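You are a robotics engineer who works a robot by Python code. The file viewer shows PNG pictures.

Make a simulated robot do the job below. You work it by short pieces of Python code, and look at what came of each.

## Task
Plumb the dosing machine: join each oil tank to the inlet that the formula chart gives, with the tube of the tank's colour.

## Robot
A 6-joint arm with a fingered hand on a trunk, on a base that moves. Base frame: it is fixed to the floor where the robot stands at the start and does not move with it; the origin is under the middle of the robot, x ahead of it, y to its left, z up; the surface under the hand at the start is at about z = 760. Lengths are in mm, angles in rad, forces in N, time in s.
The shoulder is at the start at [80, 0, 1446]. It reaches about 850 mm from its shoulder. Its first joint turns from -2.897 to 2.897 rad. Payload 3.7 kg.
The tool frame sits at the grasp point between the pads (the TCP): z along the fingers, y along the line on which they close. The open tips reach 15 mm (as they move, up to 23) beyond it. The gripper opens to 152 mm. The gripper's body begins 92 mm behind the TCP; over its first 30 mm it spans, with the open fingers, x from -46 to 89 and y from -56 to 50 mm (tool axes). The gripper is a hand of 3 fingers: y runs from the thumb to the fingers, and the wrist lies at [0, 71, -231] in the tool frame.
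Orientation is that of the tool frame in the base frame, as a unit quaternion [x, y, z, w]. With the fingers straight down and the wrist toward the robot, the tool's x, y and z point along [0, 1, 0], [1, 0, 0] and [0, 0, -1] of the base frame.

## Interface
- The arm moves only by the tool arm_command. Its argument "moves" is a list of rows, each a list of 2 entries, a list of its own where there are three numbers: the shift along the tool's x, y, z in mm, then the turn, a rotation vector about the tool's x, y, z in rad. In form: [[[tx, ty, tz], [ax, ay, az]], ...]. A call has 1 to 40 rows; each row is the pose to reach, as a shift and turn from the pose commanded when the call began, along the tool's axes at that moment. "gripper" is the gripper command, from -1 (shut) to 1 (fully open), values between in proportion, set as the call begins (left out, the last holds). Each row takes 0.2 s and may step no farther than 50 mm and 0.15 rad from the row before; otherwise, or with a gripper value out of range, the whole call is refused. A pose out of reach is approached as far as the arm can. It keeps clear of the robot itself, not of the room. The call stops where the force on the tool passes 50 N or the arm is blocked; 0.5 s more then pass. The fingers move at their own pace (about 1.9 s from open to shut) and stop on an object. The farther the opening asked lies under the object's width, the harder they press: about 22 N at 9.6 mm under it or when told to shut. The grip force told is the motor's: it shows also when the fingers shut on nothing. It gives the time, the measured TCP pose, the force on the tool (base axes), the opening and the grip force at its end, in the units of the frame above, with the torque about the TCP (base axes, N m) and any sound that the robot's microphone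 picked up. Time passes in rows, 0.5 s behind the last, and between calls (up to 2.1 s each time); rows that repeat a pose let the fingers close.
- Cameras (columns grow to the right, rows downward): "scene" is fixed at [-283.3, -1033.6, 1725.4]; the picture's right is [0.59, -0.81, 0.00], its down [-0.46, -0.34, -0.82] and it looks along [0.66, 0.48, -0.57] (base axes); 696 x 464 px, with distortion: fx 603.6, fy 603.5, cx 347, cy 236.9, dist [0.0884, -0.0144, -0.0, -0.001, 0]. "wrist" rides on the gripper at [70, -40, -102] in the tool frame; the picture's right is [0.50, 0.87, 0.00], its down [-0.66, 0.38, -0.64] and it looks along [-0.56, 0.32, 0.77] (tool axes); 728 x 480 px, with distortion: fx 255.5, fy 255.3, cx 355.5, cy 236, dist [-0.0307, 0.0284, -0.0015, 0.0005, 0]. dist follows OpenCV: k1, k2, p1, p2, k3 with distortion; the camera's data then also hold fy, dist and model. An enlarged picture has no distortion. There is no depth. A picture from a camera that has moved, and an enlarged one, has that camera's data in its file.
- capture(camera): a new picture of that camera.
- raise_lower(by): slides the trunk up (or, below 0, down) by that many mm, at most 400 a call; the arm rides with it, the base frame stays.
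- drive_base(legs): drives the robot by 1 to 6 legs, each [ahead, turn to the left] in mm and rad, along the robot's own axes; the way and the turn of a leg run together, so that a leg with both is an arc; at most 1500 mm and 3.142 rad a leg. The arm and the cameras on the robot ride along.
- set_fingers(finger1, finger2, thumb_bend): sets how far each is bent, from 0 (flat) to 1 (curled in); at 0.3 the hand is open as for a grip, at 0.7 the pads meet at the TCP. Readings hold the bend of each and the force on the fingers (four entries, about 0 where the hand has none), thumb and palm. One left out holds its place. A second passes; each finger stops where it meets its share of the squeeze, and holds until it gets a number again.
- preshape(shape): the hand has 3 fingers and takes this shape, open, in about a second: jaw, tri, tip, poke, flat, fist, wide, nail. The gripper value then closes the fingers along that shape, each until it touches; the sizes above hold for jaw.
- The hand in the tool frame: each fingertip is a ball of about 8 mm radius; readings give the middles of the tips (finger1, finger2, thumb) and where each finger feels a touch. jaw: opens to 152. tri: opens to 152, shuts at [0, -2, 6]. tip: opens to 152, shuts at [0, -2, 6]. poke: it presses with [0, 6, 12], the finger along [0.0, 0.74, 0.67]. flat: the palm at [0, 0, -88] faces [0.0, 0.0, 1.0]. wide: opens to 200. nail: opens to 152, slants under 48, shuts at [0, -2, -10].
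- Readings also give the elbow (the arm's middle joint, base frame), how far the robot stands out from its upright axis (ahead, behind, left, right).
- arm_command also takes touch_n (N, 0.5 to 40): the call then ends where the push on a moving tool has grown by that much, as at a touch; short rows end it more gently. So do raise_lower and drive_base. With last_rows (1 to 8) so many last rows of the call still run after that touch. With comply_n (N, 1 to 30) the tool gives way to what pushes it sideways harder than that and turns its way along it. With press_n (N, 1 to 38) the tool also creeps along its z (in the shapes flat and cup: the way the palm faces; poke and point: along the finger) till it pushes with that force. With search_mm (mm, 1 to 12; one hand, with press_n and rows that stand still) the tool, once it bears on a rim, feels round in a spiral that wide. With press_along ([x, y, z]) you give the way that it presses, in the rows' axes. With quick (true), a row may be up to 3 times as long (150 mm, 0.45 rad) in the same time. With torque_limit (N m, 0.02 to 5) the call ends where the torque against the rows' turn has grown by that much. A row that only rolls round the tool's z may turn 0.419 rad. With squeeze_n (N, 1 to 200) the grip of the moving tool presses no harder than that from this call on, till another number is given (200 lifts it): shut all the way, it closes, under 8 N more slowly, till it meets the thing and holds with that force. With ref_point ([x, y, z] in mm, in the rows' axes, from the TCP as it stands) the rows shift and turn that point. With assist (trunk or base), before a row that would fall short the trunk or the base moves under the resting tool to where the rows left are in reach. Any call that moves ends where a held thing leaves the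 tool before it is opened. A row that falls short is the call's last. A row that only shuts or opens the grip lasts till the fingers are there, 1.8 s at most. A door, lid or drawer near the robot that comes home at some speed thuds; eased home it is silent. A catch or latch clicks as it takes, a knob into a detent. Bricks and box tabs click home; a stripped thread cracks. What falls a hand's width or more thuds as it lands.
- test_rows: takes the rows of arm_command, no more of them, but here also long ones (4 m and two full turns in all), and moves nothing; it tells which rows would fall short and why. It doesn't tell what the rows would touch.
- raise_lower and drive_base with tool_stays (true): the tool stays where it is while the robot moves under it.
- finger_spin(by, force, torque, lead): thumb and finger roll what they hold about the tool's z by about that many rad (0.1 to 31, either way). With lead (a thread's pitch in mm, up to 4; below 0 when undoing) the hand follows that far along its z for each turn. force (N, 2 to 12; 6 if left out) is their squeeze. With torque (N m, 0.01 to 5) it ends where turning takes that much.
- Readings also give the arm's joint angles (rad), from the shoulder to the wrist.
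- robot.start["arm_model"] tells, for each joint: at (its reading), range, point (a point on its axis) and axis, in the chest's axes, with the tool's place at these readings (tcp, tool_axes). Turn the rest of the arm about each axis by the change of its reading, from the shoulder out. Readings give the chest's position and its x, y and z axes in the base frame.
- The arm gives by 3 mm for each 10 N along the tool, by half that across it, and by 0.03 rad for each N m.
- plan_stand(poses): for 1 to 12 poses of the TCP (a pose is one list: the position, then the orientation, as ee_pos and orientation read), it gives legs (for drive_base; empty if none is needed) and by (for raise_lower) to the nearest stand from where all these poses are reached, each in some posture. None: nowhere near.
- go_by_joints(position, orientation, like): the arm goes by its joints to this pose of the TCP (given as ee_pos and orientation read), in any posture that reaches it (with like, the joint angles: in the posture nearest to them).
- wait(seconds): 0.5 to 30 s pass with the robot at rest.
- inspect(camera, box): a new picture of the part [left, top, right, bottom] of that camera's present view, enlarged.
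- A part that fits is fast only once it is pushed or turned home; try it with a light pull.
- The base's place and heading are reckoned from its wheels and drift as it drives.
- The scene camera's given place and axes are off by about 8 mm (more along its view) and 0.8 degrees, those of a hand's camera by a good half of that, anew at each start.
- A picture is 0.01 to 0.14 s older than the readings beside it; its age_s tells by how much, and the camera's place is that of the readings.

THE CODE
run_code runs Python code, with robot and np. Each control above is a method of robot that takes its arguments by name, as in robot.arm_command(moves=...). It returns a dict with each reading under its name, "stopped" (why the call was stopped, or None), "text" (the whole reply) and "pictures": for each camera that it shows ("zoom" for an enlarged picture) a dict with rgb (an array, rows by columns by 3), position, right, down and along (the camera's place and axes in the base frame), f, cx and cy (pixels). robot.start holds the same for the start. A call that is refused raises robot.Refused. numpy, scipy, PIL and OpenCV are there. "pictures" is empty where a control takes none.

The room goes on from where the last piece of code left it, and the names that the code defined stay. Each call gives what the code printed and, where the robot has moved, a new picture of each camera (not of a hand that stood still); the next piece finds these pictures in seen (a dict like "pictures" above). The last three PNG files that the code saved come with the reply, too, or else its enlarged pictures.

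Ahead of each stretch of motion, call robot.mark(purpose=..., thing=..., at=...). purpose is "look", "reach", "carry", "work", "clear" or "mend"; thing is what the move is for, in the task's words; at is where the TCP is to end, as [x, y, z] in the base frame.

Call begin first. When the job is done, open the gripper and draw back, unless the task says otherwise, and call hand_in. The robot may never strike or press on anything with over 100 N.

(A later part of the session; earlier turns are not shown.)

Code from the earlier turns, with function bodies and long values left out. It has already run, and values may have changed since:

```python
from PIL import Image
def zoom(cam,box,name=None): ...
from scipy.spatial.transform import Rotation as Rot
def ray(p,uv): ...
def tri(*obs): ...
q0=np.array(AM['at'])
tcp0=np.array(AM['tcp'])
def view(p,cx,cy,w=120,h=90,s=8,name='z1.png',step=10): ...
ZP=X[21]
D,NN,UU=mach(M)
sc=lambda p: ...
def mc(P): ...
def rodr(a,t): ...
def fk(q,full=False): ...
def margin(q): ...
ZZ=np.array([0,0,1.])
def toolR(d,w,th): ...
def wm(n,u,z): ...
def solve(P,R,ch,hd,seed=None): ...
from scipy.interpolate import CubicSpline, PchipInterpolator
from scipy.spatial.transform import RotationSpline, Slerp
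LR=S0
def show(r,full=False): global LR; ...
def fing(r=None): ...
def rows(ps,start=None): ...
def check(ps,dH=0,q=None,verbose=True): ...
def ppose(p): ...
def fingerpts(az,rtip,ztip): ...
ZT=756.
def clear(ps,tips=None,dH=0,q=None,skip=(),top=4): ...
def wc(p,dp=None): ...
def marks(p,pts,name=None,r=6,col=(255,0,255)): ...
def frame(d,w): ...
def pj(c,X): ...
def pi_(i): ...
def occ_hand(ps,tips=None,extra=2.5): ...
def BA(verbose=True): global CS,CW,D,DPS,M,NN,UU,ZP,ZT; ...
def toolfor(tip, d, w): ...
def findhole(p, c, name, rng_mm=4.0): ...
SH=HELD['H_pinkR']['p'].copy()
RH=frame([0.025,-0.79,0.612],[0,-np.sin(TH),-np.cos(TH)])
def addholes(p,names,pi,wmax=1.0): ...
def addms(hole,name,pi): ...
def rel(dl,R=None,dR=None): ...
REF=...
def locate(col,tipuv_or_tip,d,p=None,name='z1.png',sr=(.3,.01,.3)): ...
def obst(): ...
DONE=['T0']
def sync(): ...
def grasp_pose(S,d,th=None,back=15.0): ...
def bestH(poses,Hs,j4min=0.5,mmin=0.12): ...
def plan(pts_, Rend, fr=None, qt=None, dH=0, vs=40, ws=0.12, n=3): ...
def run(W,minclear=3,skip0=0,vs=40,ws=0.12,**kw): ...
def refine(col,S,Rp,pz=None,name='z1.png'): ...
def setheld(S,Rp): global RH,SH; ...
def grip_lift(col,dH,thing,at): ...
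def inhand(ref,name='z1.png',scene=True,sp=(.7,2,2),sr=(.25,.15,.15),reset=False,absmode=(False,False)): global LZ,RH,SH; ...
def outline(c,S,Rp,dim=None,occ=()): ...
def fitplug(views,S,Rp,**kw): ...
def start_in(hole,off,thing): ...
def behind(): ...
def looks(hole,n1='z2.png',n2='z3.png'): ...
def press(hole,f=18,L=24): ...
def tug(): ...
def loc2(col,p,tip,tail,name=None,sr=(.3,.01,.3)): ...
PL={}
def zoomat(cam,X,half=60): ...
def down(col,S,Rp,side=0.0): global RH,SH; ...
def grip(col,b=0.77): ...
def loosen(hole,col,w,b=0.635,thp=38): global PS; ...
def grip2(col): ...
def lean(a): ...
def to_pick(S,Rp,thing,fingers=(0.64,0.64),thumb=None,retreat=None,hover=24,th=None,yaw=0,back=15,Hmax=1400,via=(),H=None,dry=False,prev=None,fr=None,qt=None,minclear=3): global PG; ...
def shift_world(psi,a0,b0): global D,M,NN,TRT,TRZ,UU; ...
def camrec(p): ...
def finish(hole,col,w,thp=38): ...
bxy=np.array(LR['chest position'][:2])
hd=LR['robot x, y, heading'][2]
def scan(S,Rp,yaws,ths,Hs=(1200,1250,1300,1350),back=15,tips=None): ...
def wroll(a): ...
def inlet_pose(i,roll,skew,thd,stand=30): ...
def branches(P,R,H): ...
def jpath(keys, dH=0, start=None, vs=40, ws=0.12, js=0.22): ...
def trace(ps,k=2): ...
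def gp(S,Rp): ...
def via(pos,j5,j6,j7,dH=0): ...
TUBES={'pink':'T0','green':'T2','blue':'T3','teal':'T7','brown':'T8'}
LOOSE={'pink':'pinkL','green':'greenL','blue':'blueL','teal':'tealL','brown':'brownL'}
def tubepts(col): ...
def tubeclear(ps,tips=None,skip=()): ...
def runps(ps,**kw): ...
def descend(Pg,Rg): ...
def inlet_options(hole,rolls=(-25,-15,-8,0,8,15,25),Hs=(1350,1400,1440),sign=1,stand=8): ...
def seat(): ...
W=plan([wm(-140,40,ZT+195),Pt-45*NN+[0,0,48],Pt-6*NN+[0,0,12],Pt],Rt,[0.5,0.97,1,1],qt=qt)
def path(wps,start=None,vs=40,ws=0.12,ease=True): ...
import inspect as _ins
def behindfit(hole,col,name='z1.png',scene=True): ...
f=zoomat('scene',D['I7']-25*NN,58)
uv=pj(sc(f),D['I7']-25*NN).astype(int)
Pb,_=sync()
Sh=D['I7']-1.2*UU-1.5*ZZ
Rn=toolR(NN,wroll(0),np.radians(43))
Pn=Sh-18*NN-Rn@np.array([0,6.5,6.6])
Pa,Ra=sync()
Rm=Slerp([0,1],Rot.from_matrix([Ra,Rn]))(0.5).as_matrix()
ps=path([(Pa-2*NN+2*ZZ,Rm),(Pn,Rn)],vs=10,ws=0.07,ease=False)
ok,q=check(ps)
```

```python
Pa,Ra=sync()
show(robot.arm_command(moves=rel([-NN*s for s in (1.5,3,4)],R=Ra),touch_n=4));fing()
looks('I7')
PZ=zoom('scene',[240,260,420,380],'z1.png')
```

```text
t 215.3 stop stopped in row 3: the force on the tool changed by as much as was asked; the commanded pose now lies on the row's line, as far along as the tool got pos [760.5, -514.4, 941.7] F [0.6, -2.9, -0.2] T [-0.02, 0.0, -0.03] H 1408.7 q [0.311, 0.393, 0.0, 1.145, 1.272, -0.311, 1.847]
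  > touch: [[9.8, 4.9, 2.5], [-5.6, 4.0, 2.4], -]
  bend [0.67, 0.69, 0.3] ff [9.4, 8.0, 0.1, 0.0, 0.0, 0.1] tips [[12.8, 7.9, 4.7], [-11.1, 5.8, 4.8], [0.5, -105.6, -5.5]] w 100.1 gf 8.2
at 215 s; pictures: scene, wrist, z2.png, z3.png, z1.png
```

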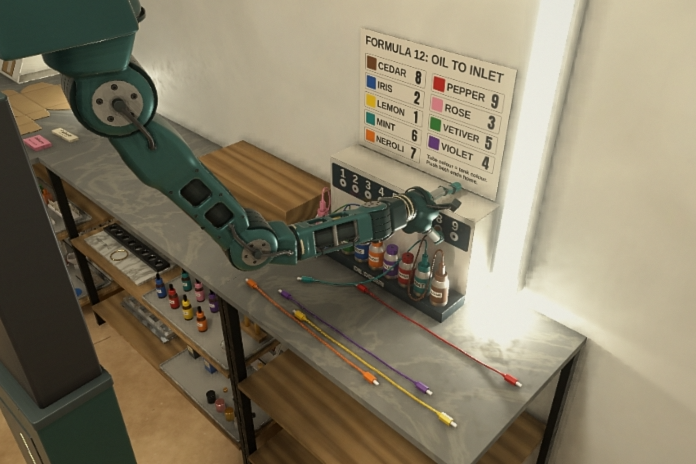

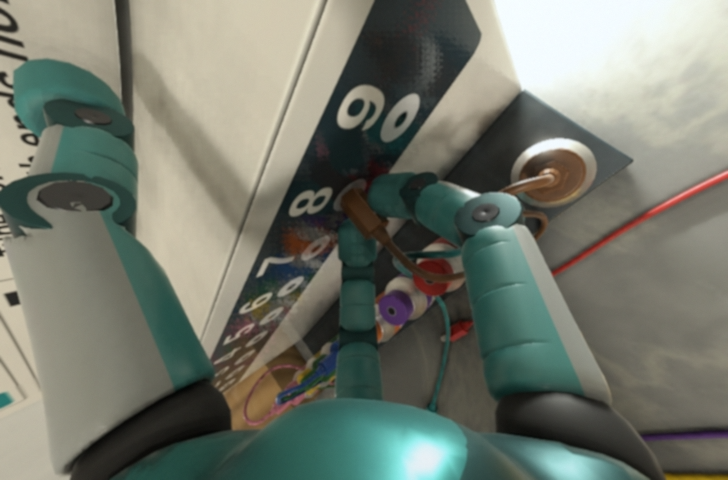

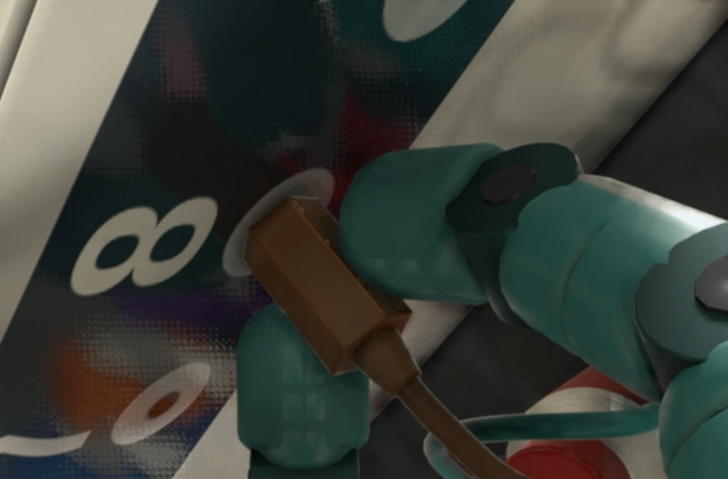

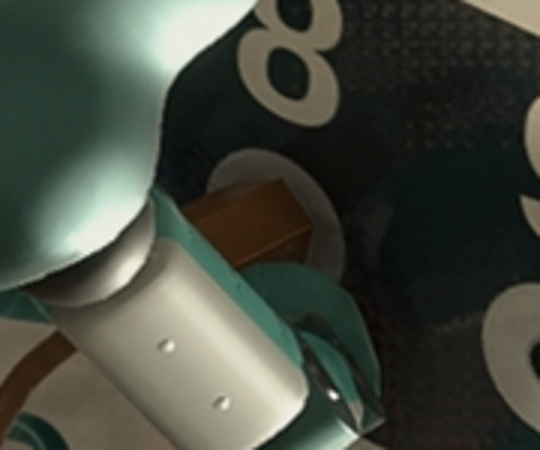

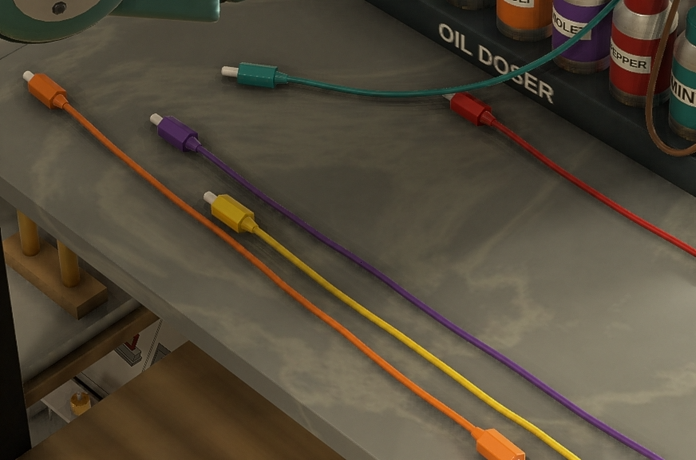

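```python
DONE.append('I7');LOOSE.pop('brown',None)
a=zoomat('scene',wm(-68,10,ZP),58,'z1.png') if 'name' in _ins.signature(zoomat).parameters else None
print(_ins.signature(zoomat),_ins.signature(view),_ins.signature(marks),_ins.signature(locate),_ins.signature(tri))
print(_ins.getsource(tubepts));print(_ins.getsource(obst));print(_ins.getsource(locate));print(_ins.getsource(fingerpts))
print(PL.keys());print({k:np.array(v).round().tolist() for k,v in TUBES.items()})
b=zoom('wrist',[380,250,540,420],'z2.png')
```

```text
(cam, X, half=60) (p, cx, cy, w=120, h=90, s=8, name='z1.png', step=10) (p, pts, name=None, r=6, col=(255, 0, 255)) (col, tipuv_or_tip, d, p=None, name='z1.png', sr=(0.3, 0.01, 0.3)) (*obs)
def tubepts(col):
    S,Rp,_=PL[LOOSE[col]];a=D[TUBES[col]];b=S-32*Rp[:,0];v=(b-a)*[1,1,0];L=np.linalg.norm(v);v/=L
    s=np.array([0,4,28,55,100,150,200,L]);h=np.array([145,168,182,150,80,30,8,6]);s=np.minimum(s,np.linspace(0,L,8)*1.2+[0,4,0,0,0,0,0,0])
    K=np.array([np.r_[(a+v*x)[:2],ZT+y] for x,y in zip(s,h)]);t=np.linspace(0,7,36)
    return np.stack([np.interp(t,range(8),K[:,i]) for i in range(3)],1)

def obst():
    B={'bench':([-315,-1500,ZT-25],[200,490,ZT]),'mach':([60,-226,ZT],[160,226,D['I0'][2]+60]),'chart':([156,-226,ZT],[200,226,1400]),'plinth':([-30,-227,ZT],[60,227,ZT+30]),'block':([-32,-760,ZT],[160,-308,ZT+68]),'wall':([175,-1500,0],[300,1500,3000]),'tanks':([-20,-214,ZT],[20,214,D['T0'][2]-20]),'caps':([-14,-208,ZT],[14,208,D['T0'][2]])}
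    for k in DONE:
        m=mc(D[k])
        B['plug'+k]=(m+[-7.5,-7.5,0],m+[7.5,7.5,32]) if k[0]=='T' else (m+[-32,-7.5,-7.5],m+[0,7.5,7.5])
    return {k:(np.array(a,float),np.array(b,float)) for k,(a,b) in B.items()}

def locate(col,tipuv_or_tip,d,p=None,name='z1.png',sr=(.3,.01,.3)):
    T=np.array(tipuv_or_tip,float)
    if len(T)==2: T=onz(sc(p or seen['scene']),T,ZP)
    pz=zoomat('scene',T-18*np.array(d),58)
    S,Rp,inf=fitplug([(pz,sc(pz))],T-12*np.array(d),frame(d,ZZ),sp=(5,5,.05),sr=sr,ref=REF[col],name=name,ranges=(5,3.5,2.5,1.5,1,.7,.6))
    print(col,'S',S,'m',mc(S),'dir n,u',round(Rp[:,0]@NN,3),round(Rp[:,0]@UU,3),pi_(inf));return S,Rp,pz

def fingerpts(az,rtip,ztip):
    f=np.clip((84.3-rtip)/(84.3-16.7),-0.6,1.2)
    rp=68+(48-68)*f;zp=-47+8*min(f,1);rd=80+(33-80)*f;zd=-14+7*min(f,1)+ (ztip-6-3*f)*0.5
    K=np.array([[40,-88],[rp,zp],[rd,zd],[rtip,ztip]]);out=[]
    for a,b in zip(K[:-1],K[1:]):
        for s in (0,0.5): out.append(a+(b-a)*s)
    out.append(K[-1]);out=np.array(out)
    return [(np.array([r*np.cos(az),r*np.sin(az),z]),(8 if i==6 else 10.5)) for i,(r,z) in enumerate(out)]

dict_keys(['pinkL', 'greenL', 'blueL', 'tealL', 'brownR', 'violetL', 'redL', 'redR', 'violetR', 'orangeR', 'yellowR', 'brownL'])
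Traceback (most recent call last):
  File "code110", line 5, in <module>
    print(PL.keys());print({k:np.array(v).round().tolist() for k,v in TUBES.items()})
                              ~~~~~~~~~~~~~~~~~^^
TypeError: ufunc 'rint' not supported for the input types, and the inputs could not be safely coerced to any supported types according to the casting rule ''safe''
at 215 s; pictures: none, as the robot has not moved
```

```python
print(TUBES);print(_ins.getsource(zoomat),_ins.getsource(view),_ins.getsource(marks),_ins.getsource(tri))
S,Rp,pz=PL['redL'];print(mc(S),Rp[:,0]@NN,Rp[:,0]@UU)
a=zoomat('scene',wm(-68,10,ZP),58);Image.fromarray(a['rgb']).save('z1.png')
b=zoom('wrist',[380,250,540,420],'z2.png')
Sr,Rr,pzr=locate('red',S+12*Rp[:,0],Rp[:,0],name='z3.png')
```

```text
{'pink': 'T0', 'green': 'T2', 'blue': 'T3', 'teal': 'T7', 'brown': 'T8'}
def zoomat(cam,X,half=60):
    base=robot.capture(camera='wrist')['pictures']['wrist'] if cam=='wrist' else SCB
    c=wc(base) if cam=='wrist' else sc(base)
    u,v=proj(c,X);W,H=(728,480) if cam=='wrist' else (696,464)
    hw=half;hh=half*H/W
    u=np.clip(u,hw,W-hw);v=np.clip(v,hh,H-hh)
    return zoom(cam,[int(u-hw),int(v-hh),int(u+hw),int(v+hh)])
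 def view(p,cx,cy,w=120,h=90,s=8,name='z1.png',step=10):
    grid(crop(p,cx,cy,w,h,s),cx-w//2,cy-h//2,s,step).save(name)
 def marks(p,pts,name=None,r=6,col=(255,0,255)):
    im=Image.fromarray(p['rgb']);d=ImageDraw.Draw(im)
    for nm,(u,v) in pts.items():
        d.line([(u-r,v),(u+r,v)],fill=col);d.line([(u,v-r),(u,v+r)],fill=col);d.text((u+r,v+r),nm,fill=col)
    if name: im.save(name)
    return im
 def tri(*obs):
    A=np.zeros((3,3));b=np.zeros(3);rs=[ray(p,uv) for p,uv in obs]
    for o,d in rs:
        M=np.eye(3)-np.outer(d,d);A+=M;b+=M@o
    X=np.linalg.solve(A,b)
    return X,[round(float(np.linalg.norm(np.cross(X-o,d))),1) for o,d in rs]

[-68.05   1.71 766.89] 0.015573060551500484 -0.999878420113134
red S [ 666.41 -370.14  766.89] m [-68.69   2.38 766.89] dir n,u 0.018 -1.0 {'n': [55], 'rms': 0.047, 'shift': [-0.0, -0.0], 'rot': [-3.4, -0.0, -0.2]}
at 215 s; pictures: z1.png, z2.png, z3.png
```

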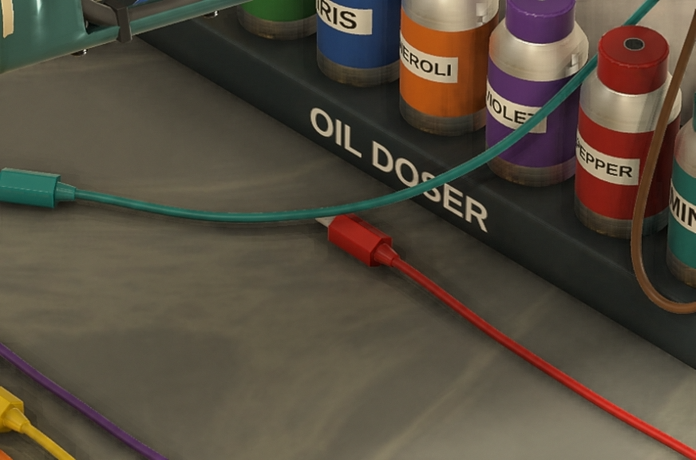

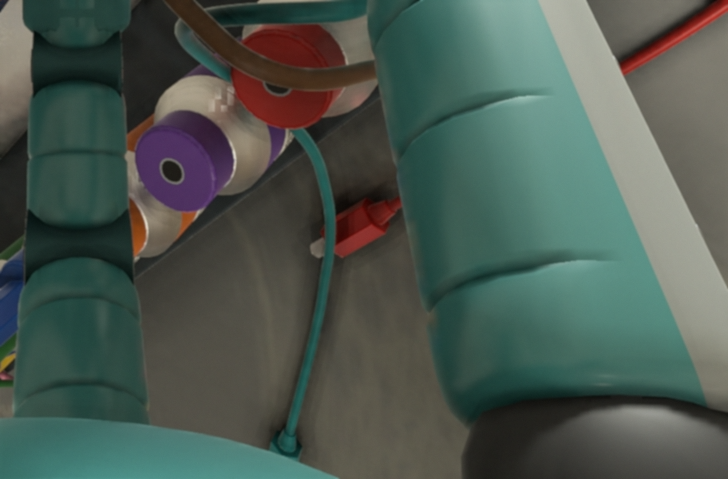

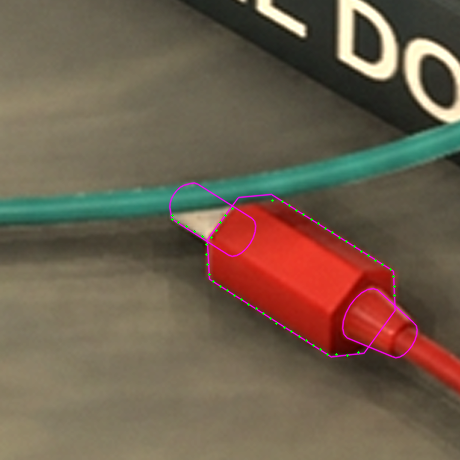

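```python
def curve3d(pa,ca,A,pb,cb,B,n=12):
    # A,B: polylines (pixels) of one tube in two pictures; for points of A find the crossing with B
    A=np.array(A,float);B=np.array(B,float)
    def dense(X,m):
        t=np.r_[0,np.cumsum(np.linalg.norm(np.diff(X,axis=0),axis=1))];return PchipInterpolator(t,X)(np.linspace(0,t[-1],m))
    out=[]
    RB=[ray(cb,b) for b in dense(B,300)]
    for a_ in dense(A,n):
        o,d=ray(ca,a_);best=None
        for o2,d2 in RB:
            nrm=np.cross(d,d2);e=abs((o2-o)@nrm)/np.linalg.norm(nrm)
            if best is None or e<best[0]: best=(e,o2,d2)
        e,o2,d2=best;t=np.linalg.lstsq(np.stack([d,-d2],1),o2-o,rcond=None)[0]
        out.append((o+d*t[0],e))
    return out
A=[(78,194),(150,206),(230,215),(300,213),(370,201),(440,178),(500,146),(550,103),(590,66),(620,35),(655,0)]
B=[(290,432),(305,370),(320,300),(329,240),(327,190),(315,150),(295,130),(230,75),(190,40),(180,20)]
for X,e in curve3d(a,sc(a),A,b,wc(b),B,14): print((mc(X)-[0,0,ZT]).round(),round(e,1))
```

```text
[-129.  -92.    6.] 0.3
[-117.  -74.    4.] 0.1
[-106.  -56.    4.] 0.0
[-94. -39.   4.] 0.2
[-82. -20.   8.] 0.1
[-71.  -3.  14.] 0.0
[-60.  14.  22.] 0.1
[-48.  30.  32.] 0.2
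[-38.  45.  45.] 0.0
[-27.  58.  60.] 0.1
[-21.  72.  81.] 0.0
[16. 60. 71.] 0.0
[  7.  84. 107.] 0.0
[ 21.  90. 119.] 0.0
at 215 s; pictures: none, as the robot has not moved
```

```python
a2=zoomat('scene',D['T6']+[0,0,10],45);Image.fromarray(a2['rgb']).save('z1.png')
b2=zoom('wrist',[370,170,550,330],'z2.png')
PL['redL']=(Sr,Rr,pzr)
TP=[[17,10,6],[-17,10,6],[0,-58,12]]
for y in (-10,-14,-18,10,14,18):
    print(y,(rodr(ZZ,np.radians(y))@Rr[:,0])@NN)
scan(Sr,Rr,(-6,-10,-14,-18),(36,40,44),Hs=(1200,1250,1300,1350),back=16,tips=TP)
```

```text
-10 0.19177013893504563
-14 0.259764768258236
-18 0.3264938497419355
10 -0.15546715789850354
14 -0.2239967442524394
18 -0.2914350409844513
-6 36 ['1200 m0.18 j4 0.8', '--', '--', '--']  clear [('f13', 'plinth', np.float64(-3.8), 0), ('f12', 'plinth', np.float64(-2.4), 0)]
-6 40 ['1200 m0.17 j4 0.6', '--', '--', '--']  clear [('f12', 'plinth', np.float64(-5.0), 0), ('f13', 'plinth', np.float64(-3.6), 0)]
-6 44 ['1200 m0.17 j4 0.4', '--', '--', '--']  clear [('f12', 'plinth', np.float64(-7.2), 0), ('f13', 'plinth', np.float64(-3.4), 0)]
-10 36 ['1200 m0.23 j4 0.9', '1250 m0.30 j4 0.5', '--', '--']  clear [('f13', 'plinth', np.float64(-1.4), 0), ('f12', 'plinth', np.float64(-1.0), 0)]
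-10 40 ['1200 m0.22 j4 0.8', '--', '--', '--']  clear [('f12', 'plinth', np.float64(-2.8), 0), ('f13', 'plinth', np.float64(-1.1), 0)]
-10 44 ['1200 m0.20 j4 0.7', '--', '--', '--']  clear [('f12', 'plinth', np.float64(-4.0), 0), ('cam', 'caps', np.float64(-2.4), 0)]
-14 36 ['1200 m0.28 j4 1.0', '1250 m0.34 j4 0.7', '--', '--']  clear [('f13', 'plinth', np.float64(1.2), 0), ('f12', 'plinth', np.float64(1.4), 0)]
-14 40 ['1200 m0.27 j4 0.9', '1250 m0.32 j4 0.6', '--', '--']  clear [('f12', 'plinth', np.float64(0.2), 0), ('cam', 'caps', np.float64(0.4), 0)]
-14 44 ['1200 m0.26 j4 0.8', '--', '--', '--']  clear [('cam', 'caps', np.float64(-2.4), 0), ('f12', 'plinth', np.float64(-0.3), 0)]
-18 36 ['1200 m0.33 j4 1.1', '1250 m0.38 j4 0.9', '--', '--']  clear [('cam', 'caps', np.float64(2.6), 0), ('f13', 'plinth', np.float64(3.9), 0)]
-18 40 ['1200 m0.32 j4 1.0', '1250 m0.37 j4 0.8', '--', '--']  clear [('cam', 'caps', np.float64(0.4), 0), ('f12', 'plinth', np.float64(3.6), 0)]
-18 44 ['1200 m0.31 j4 1.0', '1250 m0.35 j4 0.6', '--', '--']  clear [('cam', 'caps', np.float64(-2.4), 0), ('f12', 'plinth', np.float64(3.4), 0)]
at 215 s; pictures: z1.png, z2.png
```

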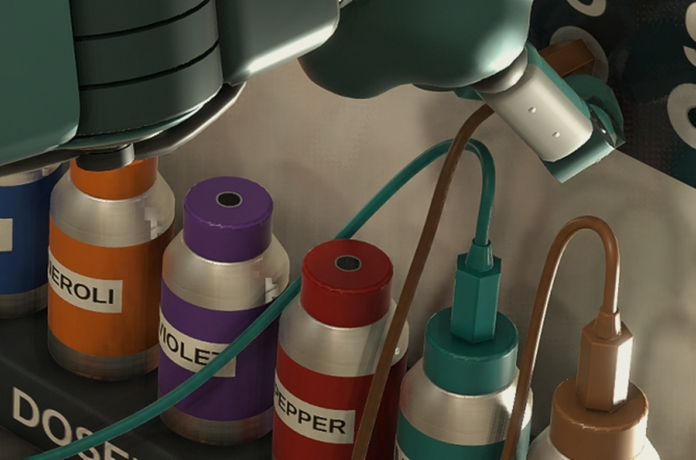

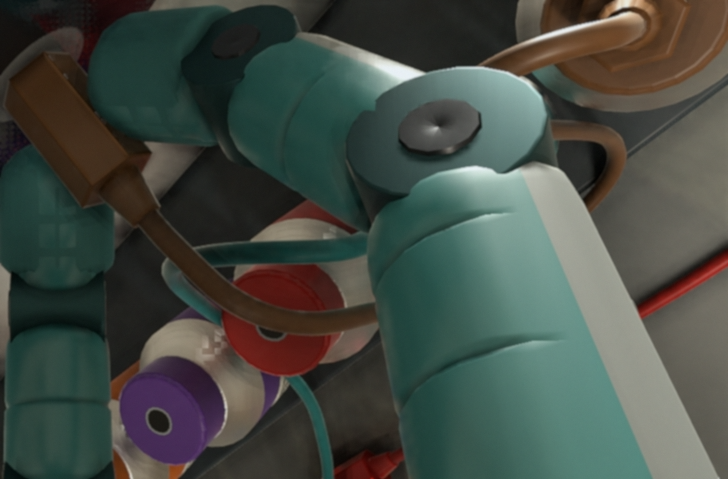

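```python
def gpr(S,Rp,yaw,th,roll=0,side=0,back=15):
    d=rodr(ZZ,np.radians(yaw))@Rp[:,0];d=d*[1,1,0];d/=np.linalg.norm(d)
    Pg,Rg=grasp_pose(S-back*Rp[:,0]*[1,1,0]+15*d,d,np.radians(th))
    piv=Pg+Rg@np.array([0.3,9.6,9.6]);Q=rodr(d,np.radians(roll))
    return piv+Q@(Pg-piv)+side*Rg[:,0]+[0,0,17*abs(np.sin(np.radians(roll)))],Q@Rg,d
SK=[(f+str(i),'bench') for f in('f1','f2') for i in range(7)]
for yaw,th,roll,side in [(-14,35,0,-2.5),(-14,35,3,-2.5),(-14,35,-3,-2.5),(-12,35,-4,-2.5),(-15,33,-3,-2.5),(-15,38,-3,-2.5),(-12,38,-5,-3)]:
    Pg,Rg,d=gpr(Sr,Rr,yaw,th,roll,side,16)
    q=solve(Pg-[0,0,3],Rg,np.r_[bxy,1230],hd);print(yaw,th,roll,'x.z %.3f'%Rg[2,0],q.round(2),'m%.2f'%margin(q),end='')
    clear([(Pg,Rg)],tips=TP,dH=1230-LR['chest position'][2],q=q,top=4,skip=SK)
for X,e in curve3d(a2,sc(a2),[(462,135),(440,195),(415,280),(390,365),(365,450)],b2,wc(b2),[(155,215),(200,275),(260,315),(330,322),(372,318),(440,300),(520,260),(590,205)],7): print((mc(X)-[0,0,ZT]).round(),round(e,1))
print(LR['fingertips'])
```

```text
-14 35 0 x.z 0.000 [ 0.42  0.62  0.    0.9   1.3  -1.7   1.49] m0.31  clear [('cam', 'caps', np.float64(3.0), 0), ('f13', 'plinth', np.float64(3.5), 0), ('f12', 'plinth', np.float64(3.6), 0), ('f14', 'plinth', np.float64(6.3), 0)]
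-14 35 3 x.z -0.052 [ 0.42  0.66  0.    0.83  1.3  -1.7   1.51] m0.31  clear [('cam', 'caps', np.float64(-0.2), 0), ('f12', 'plinth', np.float64(1.5), 0), ('f13', 'plinth', np.float64(2.5), 0), ('f14', 'plinth', np.float64(5.8), 0)]
-14 35 -3 x.z 0.052 [ 0.43  0.58  0.    0.98  1.31 -1.7   1.47] m0.31  clear [('f13', 'plinth', np.float64(4.6), 0), ('f12', 'plinth', np.float64(6.8), 0), ('f14', 'plinth', np.float64(6.8), 0), ('cam', 'caps', np.float64(7.7), 0)]
-12 35 -4 x.z 0.070 [ 0.43  0.6   0.    0.95  1.3  -1.72  1.43] m0.28  clear [('f13', 'plinth', np.float64(3.9), 0), ('f14', 'plinth', np.float64(6.2), 0), ('f12', 'plinth', np.float64(6.7), 0), ('cam', 'caps', np.float64(9.2), 0)]
-15 33 -3 x.z 0.052 [ 0.41  0.56  0.    1.04  1.28 -1.68  1.51] m0.33  clear [('f13', 'plinth', np.float64(5.2), 0), ('f14', 'plinth', np.float64(7.2), 0), ('f12', 'plinth', np.float64(8.2), 0), ('cam', 'caps', np.float64(8.5), 0)]
-15 38 -3 x.z 0.052 [ 0.44  0.58  0.    0.94  1.35 -1.69  1.44] m0.31  clear [('f13', 'plinth', np.float64(5.5), 0), ('cam', 'caps', np.float64(6.2), 0), ('f12', 'plinth', np.float64(6.4), 0), ('f14', 'plinth', np.float64(7.3), 0)]
-12 38 -5 x.z 0.087 [ 0.44  0.6   0.    0.9   1.35 -1.73  1.38] m0.27  clear [('f13', 'plinth', np.float64(4.8), 0), ('f12', 'plinth', np.float64(6.8), 0), ('f14', 'plinth', np.float64(7.0), 0), ('cam', 'caps', np.float64(9.3), 0)]
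[ 16. 124. 166.] 0.0
[ -3. 132. 161.] 0.1
[ -9. 133. 145.] 0.0
[-14. 132. 128.] 0.1
[-19. 131. 110.] 0.1
[-23. 130.  91.] 0.0
[-26. 128.  72.] 0.0
[[12.8, 7.9, 4.7], [-11.1, 5.8, 4.8], [0.5, -105.6, -5.5]]
at 215 s; pictures: none, as the robot has not moved
```

```python
Pg,Rg,dg=gpr(Sr,Rr,-13,38,-3.5,-2.5,16)
Hn=1235;dH=Hn-LR['chest position'][2]
Ppre=Pg-20*NN-18*dg+[0,0,20]
P,R=sync()
pts=[P-22*NN+[0,0,32],Ppre-[0,0,dH]]
W=plan(pts,Rg,[0.06,1]);ps=path(W);ok,q=check(ps);TPo=[[17,10,6],[-17,10,6],[0,-107,-5]]
clear(ps[1:],tips=TPo,top=5);clear(ps[1:],tips=TP,top=5);trace(ps)
pd=[(Ppre+[0,0,z],Rg) for z in np.linspace(-dH,0,10)]
for tp in (TP,TPo): clear(pd,tips=tp,dH=dH,q=q,top=4)
clear([(Ppre+(Pg-Ppre)*s,Rg) for s in np.linspace(0,1,6)],tips=TP,dH=dH,q=q,top=4,skip=SK)
print(mc(Ppre+Rg@[76,-44,-110])-[0,0,ZT],mc(Pg+Rg@[76,-44,-110])-[0,0,ZT])
```

```text
Traceback (most recent call last):
  File "code115", line 6, in <module>
    W=plan(pts,Rg,[0.06,1]);ps=path(W);ok,q=check(ps);TPo=[[17,10,6],[-17,10,6],[0,-107,-5]]
  File "code42", line 5, in plan
    P,R=pose(LR);q,_=ik(P,R,ch,hd,q)
                     ~~^^^^^^^^^^^^^
  File "code12", line 16, in ik
    p,r,J=fk(q,True)
          ~~^^^^^^^^
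  File "code12", line 9, in fk
    J.append((R@pts[i]+t,R@axn[i]))
                ~~~^^^
IndexError: list index out of range
at 215 s; pictures: none, as the robot has not moved
```

```python
import linecache
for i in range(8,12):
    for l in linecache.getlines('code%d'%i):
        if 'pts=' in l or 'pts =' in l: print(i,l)
AM=robot.start['arm_model'];print(AM if not isinstance(AM,dict) else {k:(v if k!='joints' else v[:2]) for k,v in AM.items()})
```

```text
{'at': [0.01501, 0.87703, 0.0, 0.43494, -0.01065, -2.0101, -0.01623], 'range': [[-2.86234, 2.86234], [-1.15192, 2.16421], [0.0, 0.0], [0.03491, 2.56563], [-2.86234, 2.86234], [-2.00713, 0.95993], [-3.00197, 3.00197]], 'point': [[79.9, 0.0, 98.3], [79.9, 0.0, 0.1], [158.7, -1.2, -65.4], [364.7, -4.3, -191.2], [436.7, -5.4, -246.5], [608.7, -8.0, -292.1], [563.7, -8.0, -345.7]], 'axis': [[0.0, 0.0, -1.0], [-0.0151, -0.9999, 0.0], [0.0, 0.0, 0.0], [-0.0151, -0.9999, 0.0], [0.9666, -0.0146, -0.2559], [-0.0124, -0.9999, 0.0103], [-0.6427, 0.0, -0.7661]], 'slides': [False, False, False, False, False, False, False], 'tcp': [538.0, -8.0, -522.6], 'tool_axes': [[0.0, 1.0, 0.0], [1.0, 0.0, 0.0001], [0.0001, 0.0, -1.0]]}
at 215 s; pictures: none, as the robot has not moved
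```

```python
pts=np.array(AM['point'],float)
print(q0,tcp0)
ch=np.array(LR['chest position']);print(ch+rodr(ZZ,LR['robot x, y, heading'][2])@fk(np.array(LR['joint angles']))[0],LR['ee_pos'])
P,R=sync()
WP=[P-22*NN+[0,0,32],Ppre-[0,0,dH]]
W=plan(WP,Rg,[0.06,1]);ps=path(W);ok,q=check(ps);TPo=[[17,10,6],[-17,10,6],[0,-107,-5]]
clear(ps[1:],tips=TPo,top=5);clear(ps[1:],tips=TP,top=5);trace(ps)
pd=[(Ppre+[0,0,z],Rg) for z in np.linspace(-dH,0,10)]
for tp_ in (TP,TPo): clear(pd,tips=tp_,dH=dH,q=q,top=4)
clear([(Ppre+(Pg-Ppre)*s,Rg) for s in np.linspace(0,1,6)],tips=TP,dH=dH,q=q,top=4,skip=SK)
print(mc(Ppre+Rg@[76,-44,-110])-[0,0,ZT],mc(Pg+Rg@[76,-44,-110])-[0,0,ZT])
```

```text
[ 0.02  0.88  0.    0.43 -0.01 -2.01 -0.02] [ 538.    -8.  -522.6]
[ 762.36 -512.46  943.08] [762.1222902875397, -513.5713431374242, 942.0148083855345]
rows 13 ok True margin 0.21 maxstep 0.20 min|j6| 0.42 elbow z 1094 end [ 0.5   0.54  0.    1.09  1.37 -1.8   1.52]
  clear [('f16', 'plugI7', np.float64(18.8), 0), ('f26', 'plugI7', np.float64(24.5), 0), ('f15', 'plugI7', np.float64(25.0), 0), ('f25', 'plugI7', np.float64(32.0), 0), ('f14', 'plugI7', np.float64(34.6), 0)]
  clear [('th6', 'mach', np.float64(-0.2), 0), ('th5', 'mach', np.float64(6.6), 0), ('th4', 'mach', np.float64(16.6), 0), ('f16', 'plugI7', np.float64(18.8), 0), ('f26', 'plugI7', np.float64(24.5), 0)]
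[[35, 130, 202], [-6, 124, 214], [-38, 111, 215], [-63, 94, 215], [-81, 73, 215], [-92, 50, 215], [-96, 33, 215], [-96, 33, 215]]
  clear [('f26', 'bench', np.float64(21.5), 9), ('f25', 'bench', np.float64(22.1), 9), ('f16', 'bench', np.float64(23.6), 9), ('f15', 'bench', np.float64(25.0), 9)]
  clear [('f26', 'bench', np.float64(21.5), 9), ('f25', 'bench', np.float64(22.1), 9), ('f16', 'bench', np.float64(23.6), 9), ('f15', 'bench', np.float64(25.0), 9)]
  clear [('f13', 'plinth', np.float64(4.4), 5), ('f12', 'plinth', np.float64(5.5), 5), ('f14', 'plinth', np.float64(6.6), 5), ('cam', 'caps', np.float64(7.0), 5)]
[-37.65  82.16 159.54] [-13.27  64.69 139.54]
at 215 s; pictures: none, as the robot has not moved
```

```python
robot.mark(purpose='clear',thing='brown tube plug in inlet 8',at=WP[0].tolist())
show(robot.set_fingers(finger1=0.64,finger2=0.64))
robot.mark(purpose='reach',thing='red tube plug',at=Pg.tolist())
P,R=sync();run(plan(WP,Rg,[0.06,1]),skip0=2)
show(robot.raise_lower(by=round(dH)));fing()
S2,R2=refine('red',Sr,Rr,pzr)
zoom('wrist',[250,100,520,330],'z2.png');f=zoomat('scene',wm(-60,50,830),70);Image.fromarray(f['rgb']).save('z3.png')
```

```text
t 216.6 stop None pos [759.2, -513.9, 943.8] F [-0.5, 0.3, 0.0] T [0.0, 0.0, 0.03] H 1409.0 q [0.311, 0.391, 0.0, 1.148, 1.265, -0.312, 1.854]
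rows 13 ok True margin 0.21 maxstep 0.19 min|j6| 0.43 elbow z 1098 end [ 0.5   0.54  0.    1.08  1.37 -1.8   1.51]
  clear [('f16', 'plugI7', np.float64(29.9), 0), ('f15', 'plugI7', np.float64(35.2), 0), ('f26', 'plugI7', np.float64(38.9), 0)]
t 219.7 stop None pos [635.1, -398.1, 975.4] F [1.1, -0.4, -0.3] T [0.01, 0.05, 0.01] H 1409.0 q [0.492, 0.55, 0.0, 1.072, 1.365, -1.801, 1.51]
t 222.2 stop None pos [635.6, -398.3, 803.4] F [-0.3, 0.5, -0.1] T [-0.03, 0.02, -0.01] H 1235.9 q [0.494, 0.55, 0.0, 1.072, 1.365, -1.801, 1.511]
  bend [0.64, 0.64, 0.25] ff [0.0, 0.1, 0.0, 0.0, 0.0, 0.0] tips [[17.1, 9.9, 5.5], [-16.6, 10.2, 6.2], [0.0, -106.4, -5.0]] w 103.2 gf 0.1
refined by [ 0.81 -0.95 -0.09] {'n': [55], 'rms': 0.054, 'shift': [-0.0, 0.0], 'rot': [1.5, 0.0, 0.1]}
at 222 s; pictures: scene, wrist, z1.png, z2.png, z3.png
```

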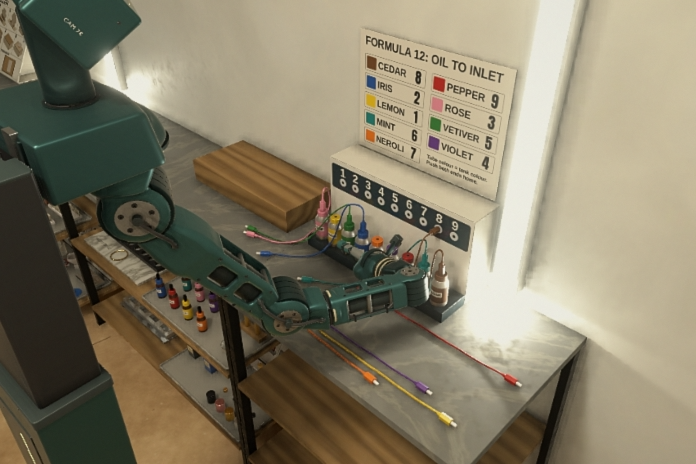

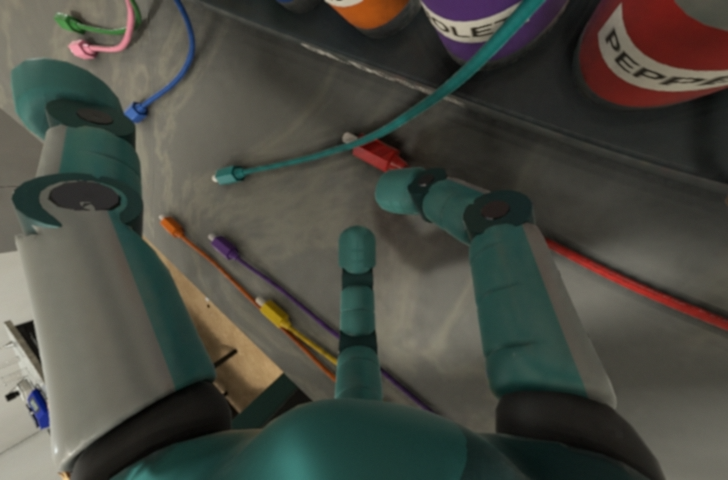

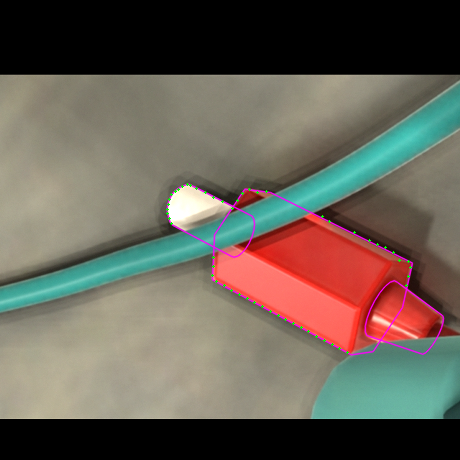

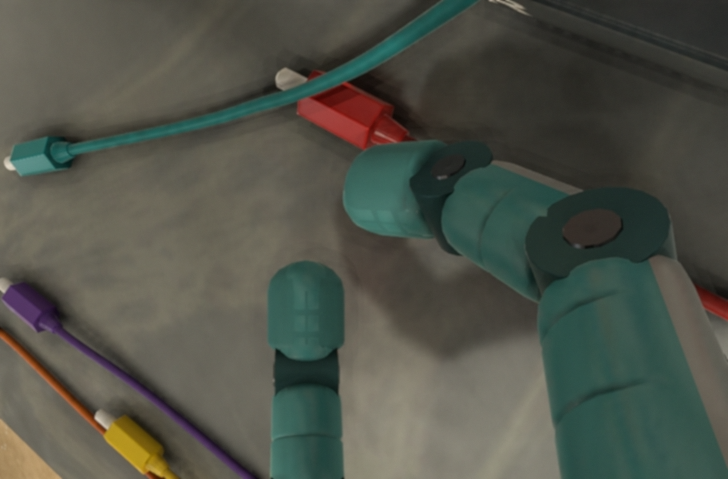

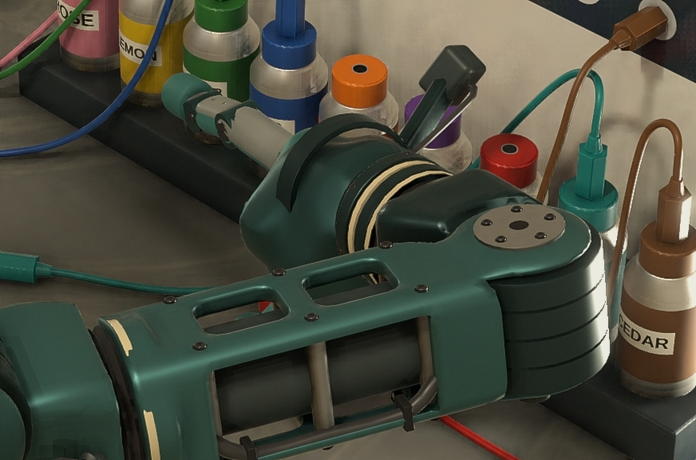

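```python
Pg,Rg,dg=gpr(S2,R2,-13,38,-3.5,-2.5,16.5)
def slide_down(col,S,Rp,Pg,Rg,pre=()):
    global SH,RH
    sync()
    ps=(path([(p,Rg) for p in pre],vs=9,ease=False) if len(pre) else [])+[(Pg+[0,0,z],Rg) for z in (4,2,0,-1.5,-3,-4.5)]
    ok,q=check(ps);assert ok
    show(robot.arm_command(moves=rows(ps),touch_n=3));print('  z over plan %.1f'%(LR['ee_pos'][2]-Pg[2]),LR['finger forces'])
    LZ=zoom('wrist',[315,150,445,270]);Pc,Rc=ppose(LZ)
    S2,R2,inf=fitplug([(LZ,wc(LZ))],S,Rp,sp=(3,3,1),sr=(.1,.02,.1),occ=occ_hand((Pc,Rc),extra=0.5),ref=REF[col],name='z2.png')
    SH,RH=Rc.T@(S2-Pc),Rc.T@R2;print('between fingers: mid',SH-15*RH[:,0],'dir',RH[:,0],pi_(inf))
slide_down('red',S2,R2,Pg,Rg,pre=[Pg-3*NN-13*dg+[0,0,14],Pg-2*dg+[0,0,7]])
```

```text
rows 10 ok True margin 0.22 maxstep 0.06 min|j6| 1.71 elbow z 969 end [ 0.44  0.63  0.    0.82  1.34 -1.71  1.35]
t 225.3 stop stopped in row 10: the force on the tool changed by as much as was asked; the commanded pose now lies on the row's line, as far along as the tool got pos [660.6, -385.8, 781.2] F [1.8, -1.3, 2.8] T [0.01, -0.02, -0.01] H 1235.9 q [0.438, 0.627, 0.0, 0.848, 1.34, -1.714, 1.375]
  > touch: [-, [-12.9, 13.0, 16.3], -]
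  z over plan -0.1 [0.1, 2.4, 0.0, 0.0, 0.0, 0.0]
between fingers: mid [ 0.34  9.   11.87] dir [-0.2  -0.78  0.59] {'n': [49], 'rms': 0.07, 'shift': [0.0, -0.0], 'rot': [0.1, -0.3, -1.4]}
at 225 s; pictures: scene, wrist, z2.png
```

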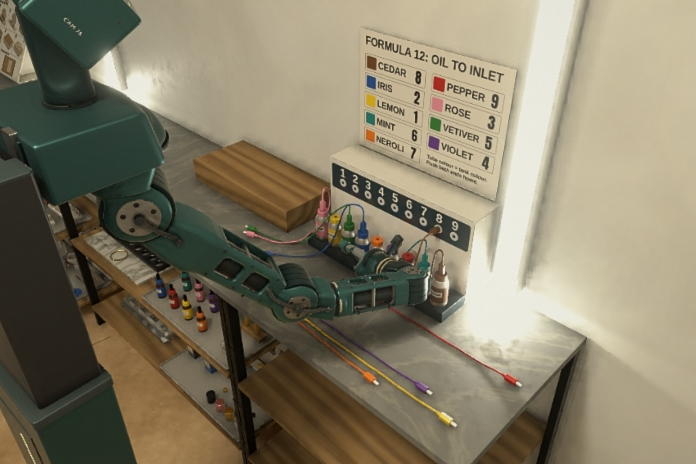

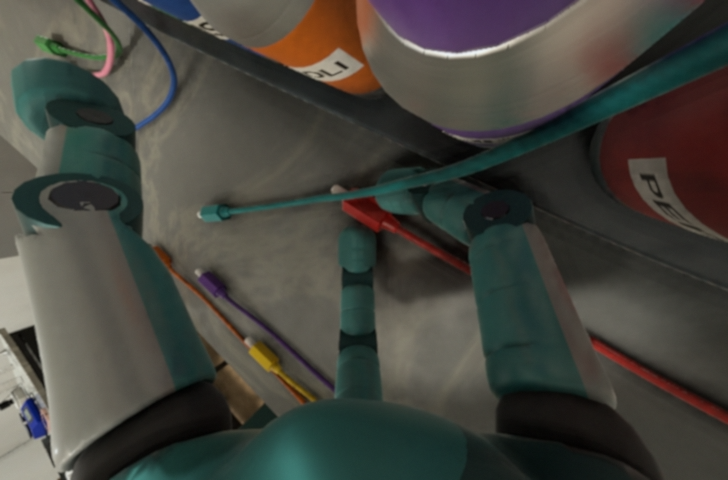

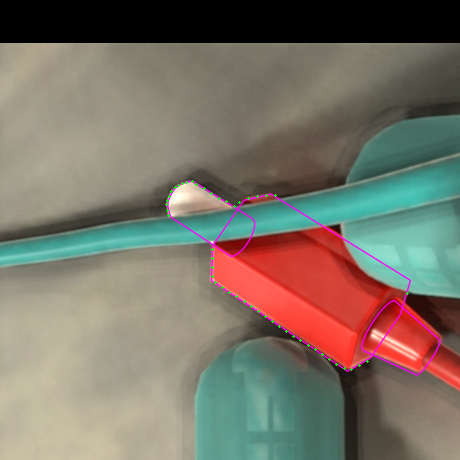

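```python
show(robot.set_fingers(finger1=0.695,finger2=0.695));fing()
show(robot.set_fingers(finger1=0.8,finger2=0.8));fing()
inhand(REF['red'],name='z3.png',scene=False);seat()
```

```text
t 226.4 stop None pos [662.3, -385.4, 781.7] F [0.7, -1.3, 5.5] T [0.0, 0.04, -0.04] H 1235.9 q [0.44, 0.627, 0.0, 0.85, 1.342, -1.716, 1.377]
  > touch: [[4.4, 7.9, 9.2], [-9.6, 10.4, 13.6], -]
  bend [0.69, 0.65, 0.25] ff [6.0, 11.2, 0.1, 0.0, 0.0, 0.0] tips [[8.4, 5.1, 7.4], [-13.5, 8.4, 8.2], [0.0, -106.4, -5.0]] w 98.0 gf 8.7
t 227.3 stop None pos [661.9, -385.1, 781.2] F [-1.4, -0.3, 3.5] T [0.0, 0.04, 0.03] H 1235.9 q [0.438, 0.627, 0.0, 0.85, 1.34, -1.716, 1.377]
  > touch: [[4.0, 7.1, 7.7], [-8.7, 9.1, 11.1], -]
  bend [0.69, 0.65, 0.25] ff [9.9, 10.3, 0.1, 0.0, 0.0, 0.0] tips [[7.9, 4.9, 5.9], [-13.5, 8.4, 8.2], [0.0, -106.4, -5.0]] w 97.6 gf 10.0
inhand mid [-2.15  8.01 13.87] tip [ -6.82 -13.58  29.4 ] pitch 35.7 yaw -10.0 {'n': [42], 'rms': 0.054, 'shift': [-0.0, 0.0], 'rot': [-9.3, -1.0, -1.7]}
pinch 17.7 behind the shoulder, 6.3 off the axis
at 227 s; pictures: scene, wrist, z3.png
```

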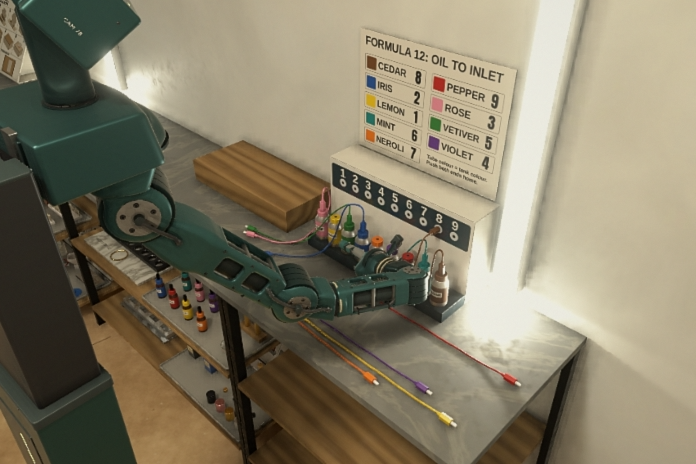

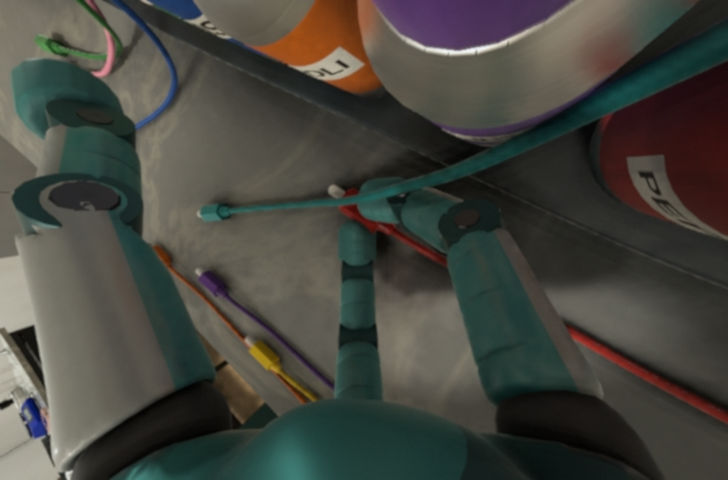

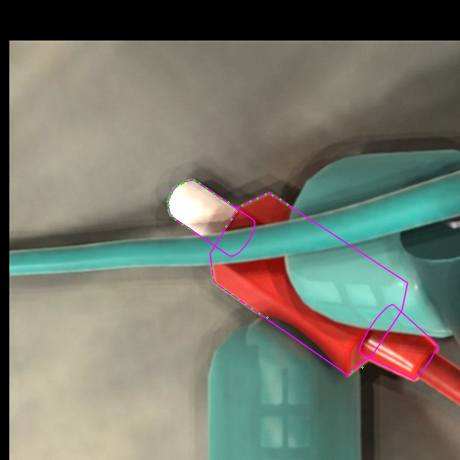

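```python
Pa,Ra=sync()
robot.mark(purpose='carry',thing='red tube plug',at=(D['T6']+[0,0,30]).tolist())
ps=path([(Pa+[0,0,2.5]-4*dg,Ra),(Pa+[0,0,5]-20*dg-22*NN,Ra)],vs=12)
check(ps);runps(ps);fing()
inhand(REF['red'],name='z3.png',scene=False);seat()
```

```text
rows 4 ok True margin 0.21 maxstep 0.05 min|j6| 1.74 elbow z 964 end [ 0.5   0.55  0.    1.01  1.35 -1.8   1.45]
t 228.5 stop None pos [632.7, -398.5, 785.8] F [0.0, 0.6, 0.2] T [-0.03, 0.02, 0.01] H 1235.9 q [0.497, 0.55, 0.0, 1.005, 1.349, -1.791, 1.443]
  > touch: [[4.4, 7.8, 7.9], [-8.7, 8.4, 9.8], -]
  bend [0.7, 0.65, 0.25] ff [7.7, 7.9, 0.0, 0.0, 0.0, 0.0] tips [[7.9, 4.9, 5.9], [-13.5, 8.4, 8.2], [0.0, -106.4, -5.0]] w 97.3 gf 7.7
inhand mid [-2.07  8.04 13.94] tip [ -6.71 -13.68  29.3 ] pitch 35.3 yaw -9.9 {'n': [48], 'rms': 0.044, 'shift': [-0.0, 0.0], 'rot': [0.1, -0.4, -0.1]}
pinch 17.7 behind the shoulder, 6.4 off the axis
at 229 s; pictures: scene, wrist, z3.png
```

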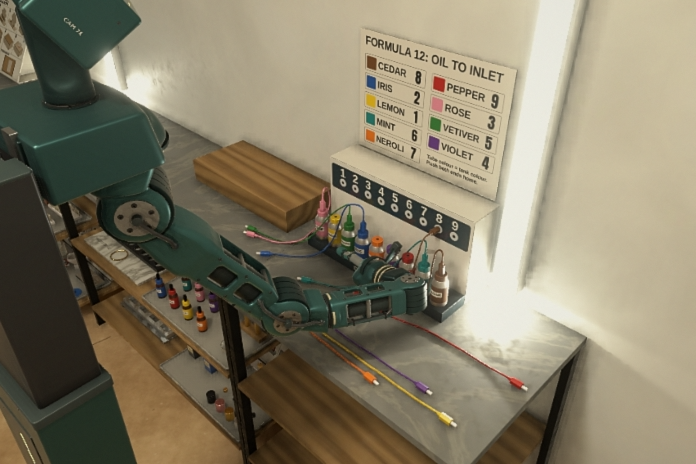

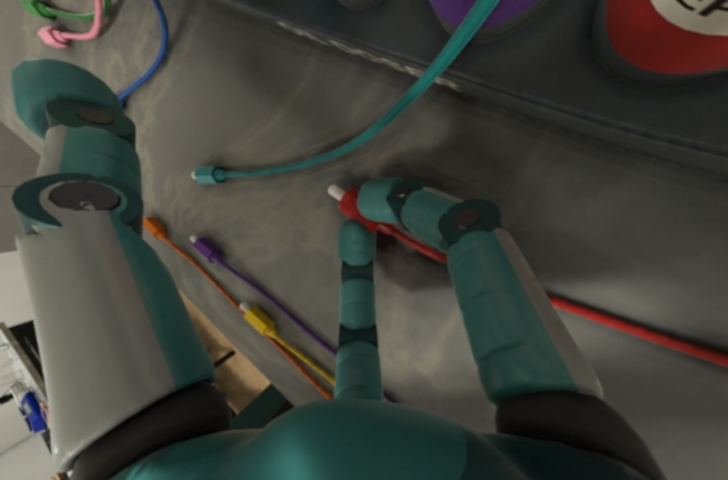

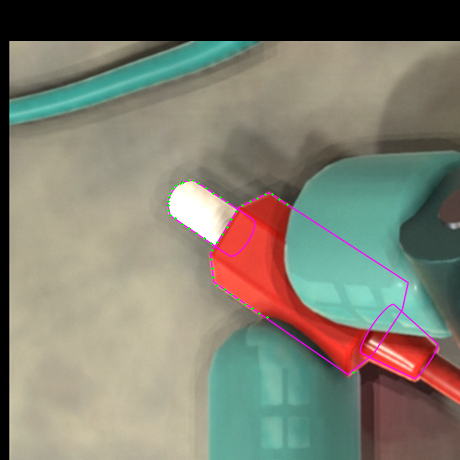

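```python
for a_ in (-15,0,15,25):
    Pt,Rt=toolfor(D['T6']+[0,0,8],-ZZ,lean(a_))
    for H in (1236,1280,1320):
        q=solve(Pt,Rt,np.r_[bxy,H],hd)
        if q is None: print(a_,H,None);continue
        print(a_,H,q.round(2),'m%.2f'%margin(q),end='');clear([(Pt,Rt),(Pt-[0,0,20],Rt)],dH=H-LR['chest position'][2],q=q,top=4)
```

```text
-15 1236 [ 0.21  0.48  0.    1.81  0.17 -2.02  0.17] m-0.01  clear [('f26', 'caps', np.float64(8.2), 1), ('f24', 'plugT7', np.float64(9.3), 1), ('f16', 'caps', np.float64(10.6), 1), ('f25', 'caps', np.float64(12.2), 1)]
-15 1280 [ 0.21  0.42  0.    1.73  0.16 -1.88  0.14] m0.13  clear [('f26', 'caps', np.float64(8.2), 1), ('f24', 'plugT7', np.float64(9.3), 1), ('f16', 'caps', np.float64(10.6), 1), ('f25', 'caps', np.float64(12.2), 1)]
-15 1320 [ 0.21  0.38  0.    1.64  0.16 -1.75  0.12] m0.26  clear [('f26', 'caps', np.float64(8.2), 1), ('f24', 'plugT7', np.float64(9.3), 1), ('f16', 'caps', np.float64(10.6), 1), ('f25', 'caps', np.float64(12.2), 1)]
0 1236 [ 0.31  0.52  0.    1.75  0.27 -2.05 -0.14] m-0.05  clear [('f24', 'plugT7', np.float64(2.1), 1), ('f23', 'plugT7', np.float64(7.1), 1), ('f26', 'caps', np.float64(8.2), 1), ('f25', 'plugT7', np.float64(9.7), 1)]
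0 1280 [ 0.31  0.46  0.    1.67  0.25 -1.92 -0.18] m0.09  clear [('f24', 'plugT7', np.float64(2.1), 1), ('f23', 'plugT7', np.float64(7.1), 1), ('f26', 'caps', np.float64(8.2), 1), ('f25', 'plugT7', np.float64(9.7), 1)]
0 1320 [ 0.31  0.42  0.    1.58  0.24 -1.79 -0.21] m0.22  clear [('f24', 'plugT7', np.float64(2.1), 1), ('f23', 'plugT7', np.float64(7.1), 1), ('f26', 'caps', np.float64(8.2), 1), ('f25', 'plugT7', np.float64(9.7), 1)]
15 1236 [ 0.39  0.59  0.    1.62  0.33 -2.07 -0.45] m-0.07  clear [('f23', 'plugT7', np.float64(-1.0), 1), ('f24', 'plugT7', np.float64(-1.0), 1), ('f26', 'caps', np.float64(8.2), 1), ('f25', 'plugT7', np.float64(8.2), 1)]
15 1280 [ 0.39  0.53  0.    1.54  0.31 -1.94 -0.5 ] m0.06  clear [('f23', 'plugT7', np.float64(-1.0), 1), ('f24', 'plugT7', np.float64(-1.0), 1), ('f26', 'caps', np.float64(8.2), 1), ('f25', 'plugT7', np.float64(8.2), 1)]
15 1320 [ 0.39  0.5   0.    1.44  0.3  -1.82 -0.54] m0.19  clear [('f23', 'plugT7', np.float64(-1.0), 1), ('f24', 'plugT7', np.float64(-1.0), 1), ('f26', 'caps', np.float64(8.2), 1), ('f25', 'plugT7', np.float64(8.2), 1)]
25 1236 [ 0.43  0.65  0.    1.49  0.35 -2.07 -0.66] m-0.07  clear [('f23', 'plugT7', np.float64(-2.3), 1), ('f24', 'plugT7', np.float64(-1.3), 1), ('f25', 'plugT7', np.float64(8.0), 1), ('f26', 'caps', np.float64(8.2), 1)]
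25 1280 [ 0.43  0.6   0.    1.41  0.33 -1.95 -0.71] m0.06  clear [('f23', 'plugT7', np.float64(-2.3), 1), ('f24', 'plugT7', np.float64(-1.3), 1), ('f25', 'plugT7', np.float64(8.0), 1), ('f26', 'caps', np.float64(8.2), 1)]
25 1320 [ 0.43  0.57  0.    1.31  0.32 -1.83 -0.75] m0.18  clear [('f23', 'plugT7', np.float64(-2.3), 1), ('f24', 'plugT7', np.float64(-1.3), 1), ('f25', 'plugT7', np.float64(8.0), 1), ('f26', 'caps', np.float64(8.2), 1)]
at 229 s; pictures: none, as the robot has not moved
```

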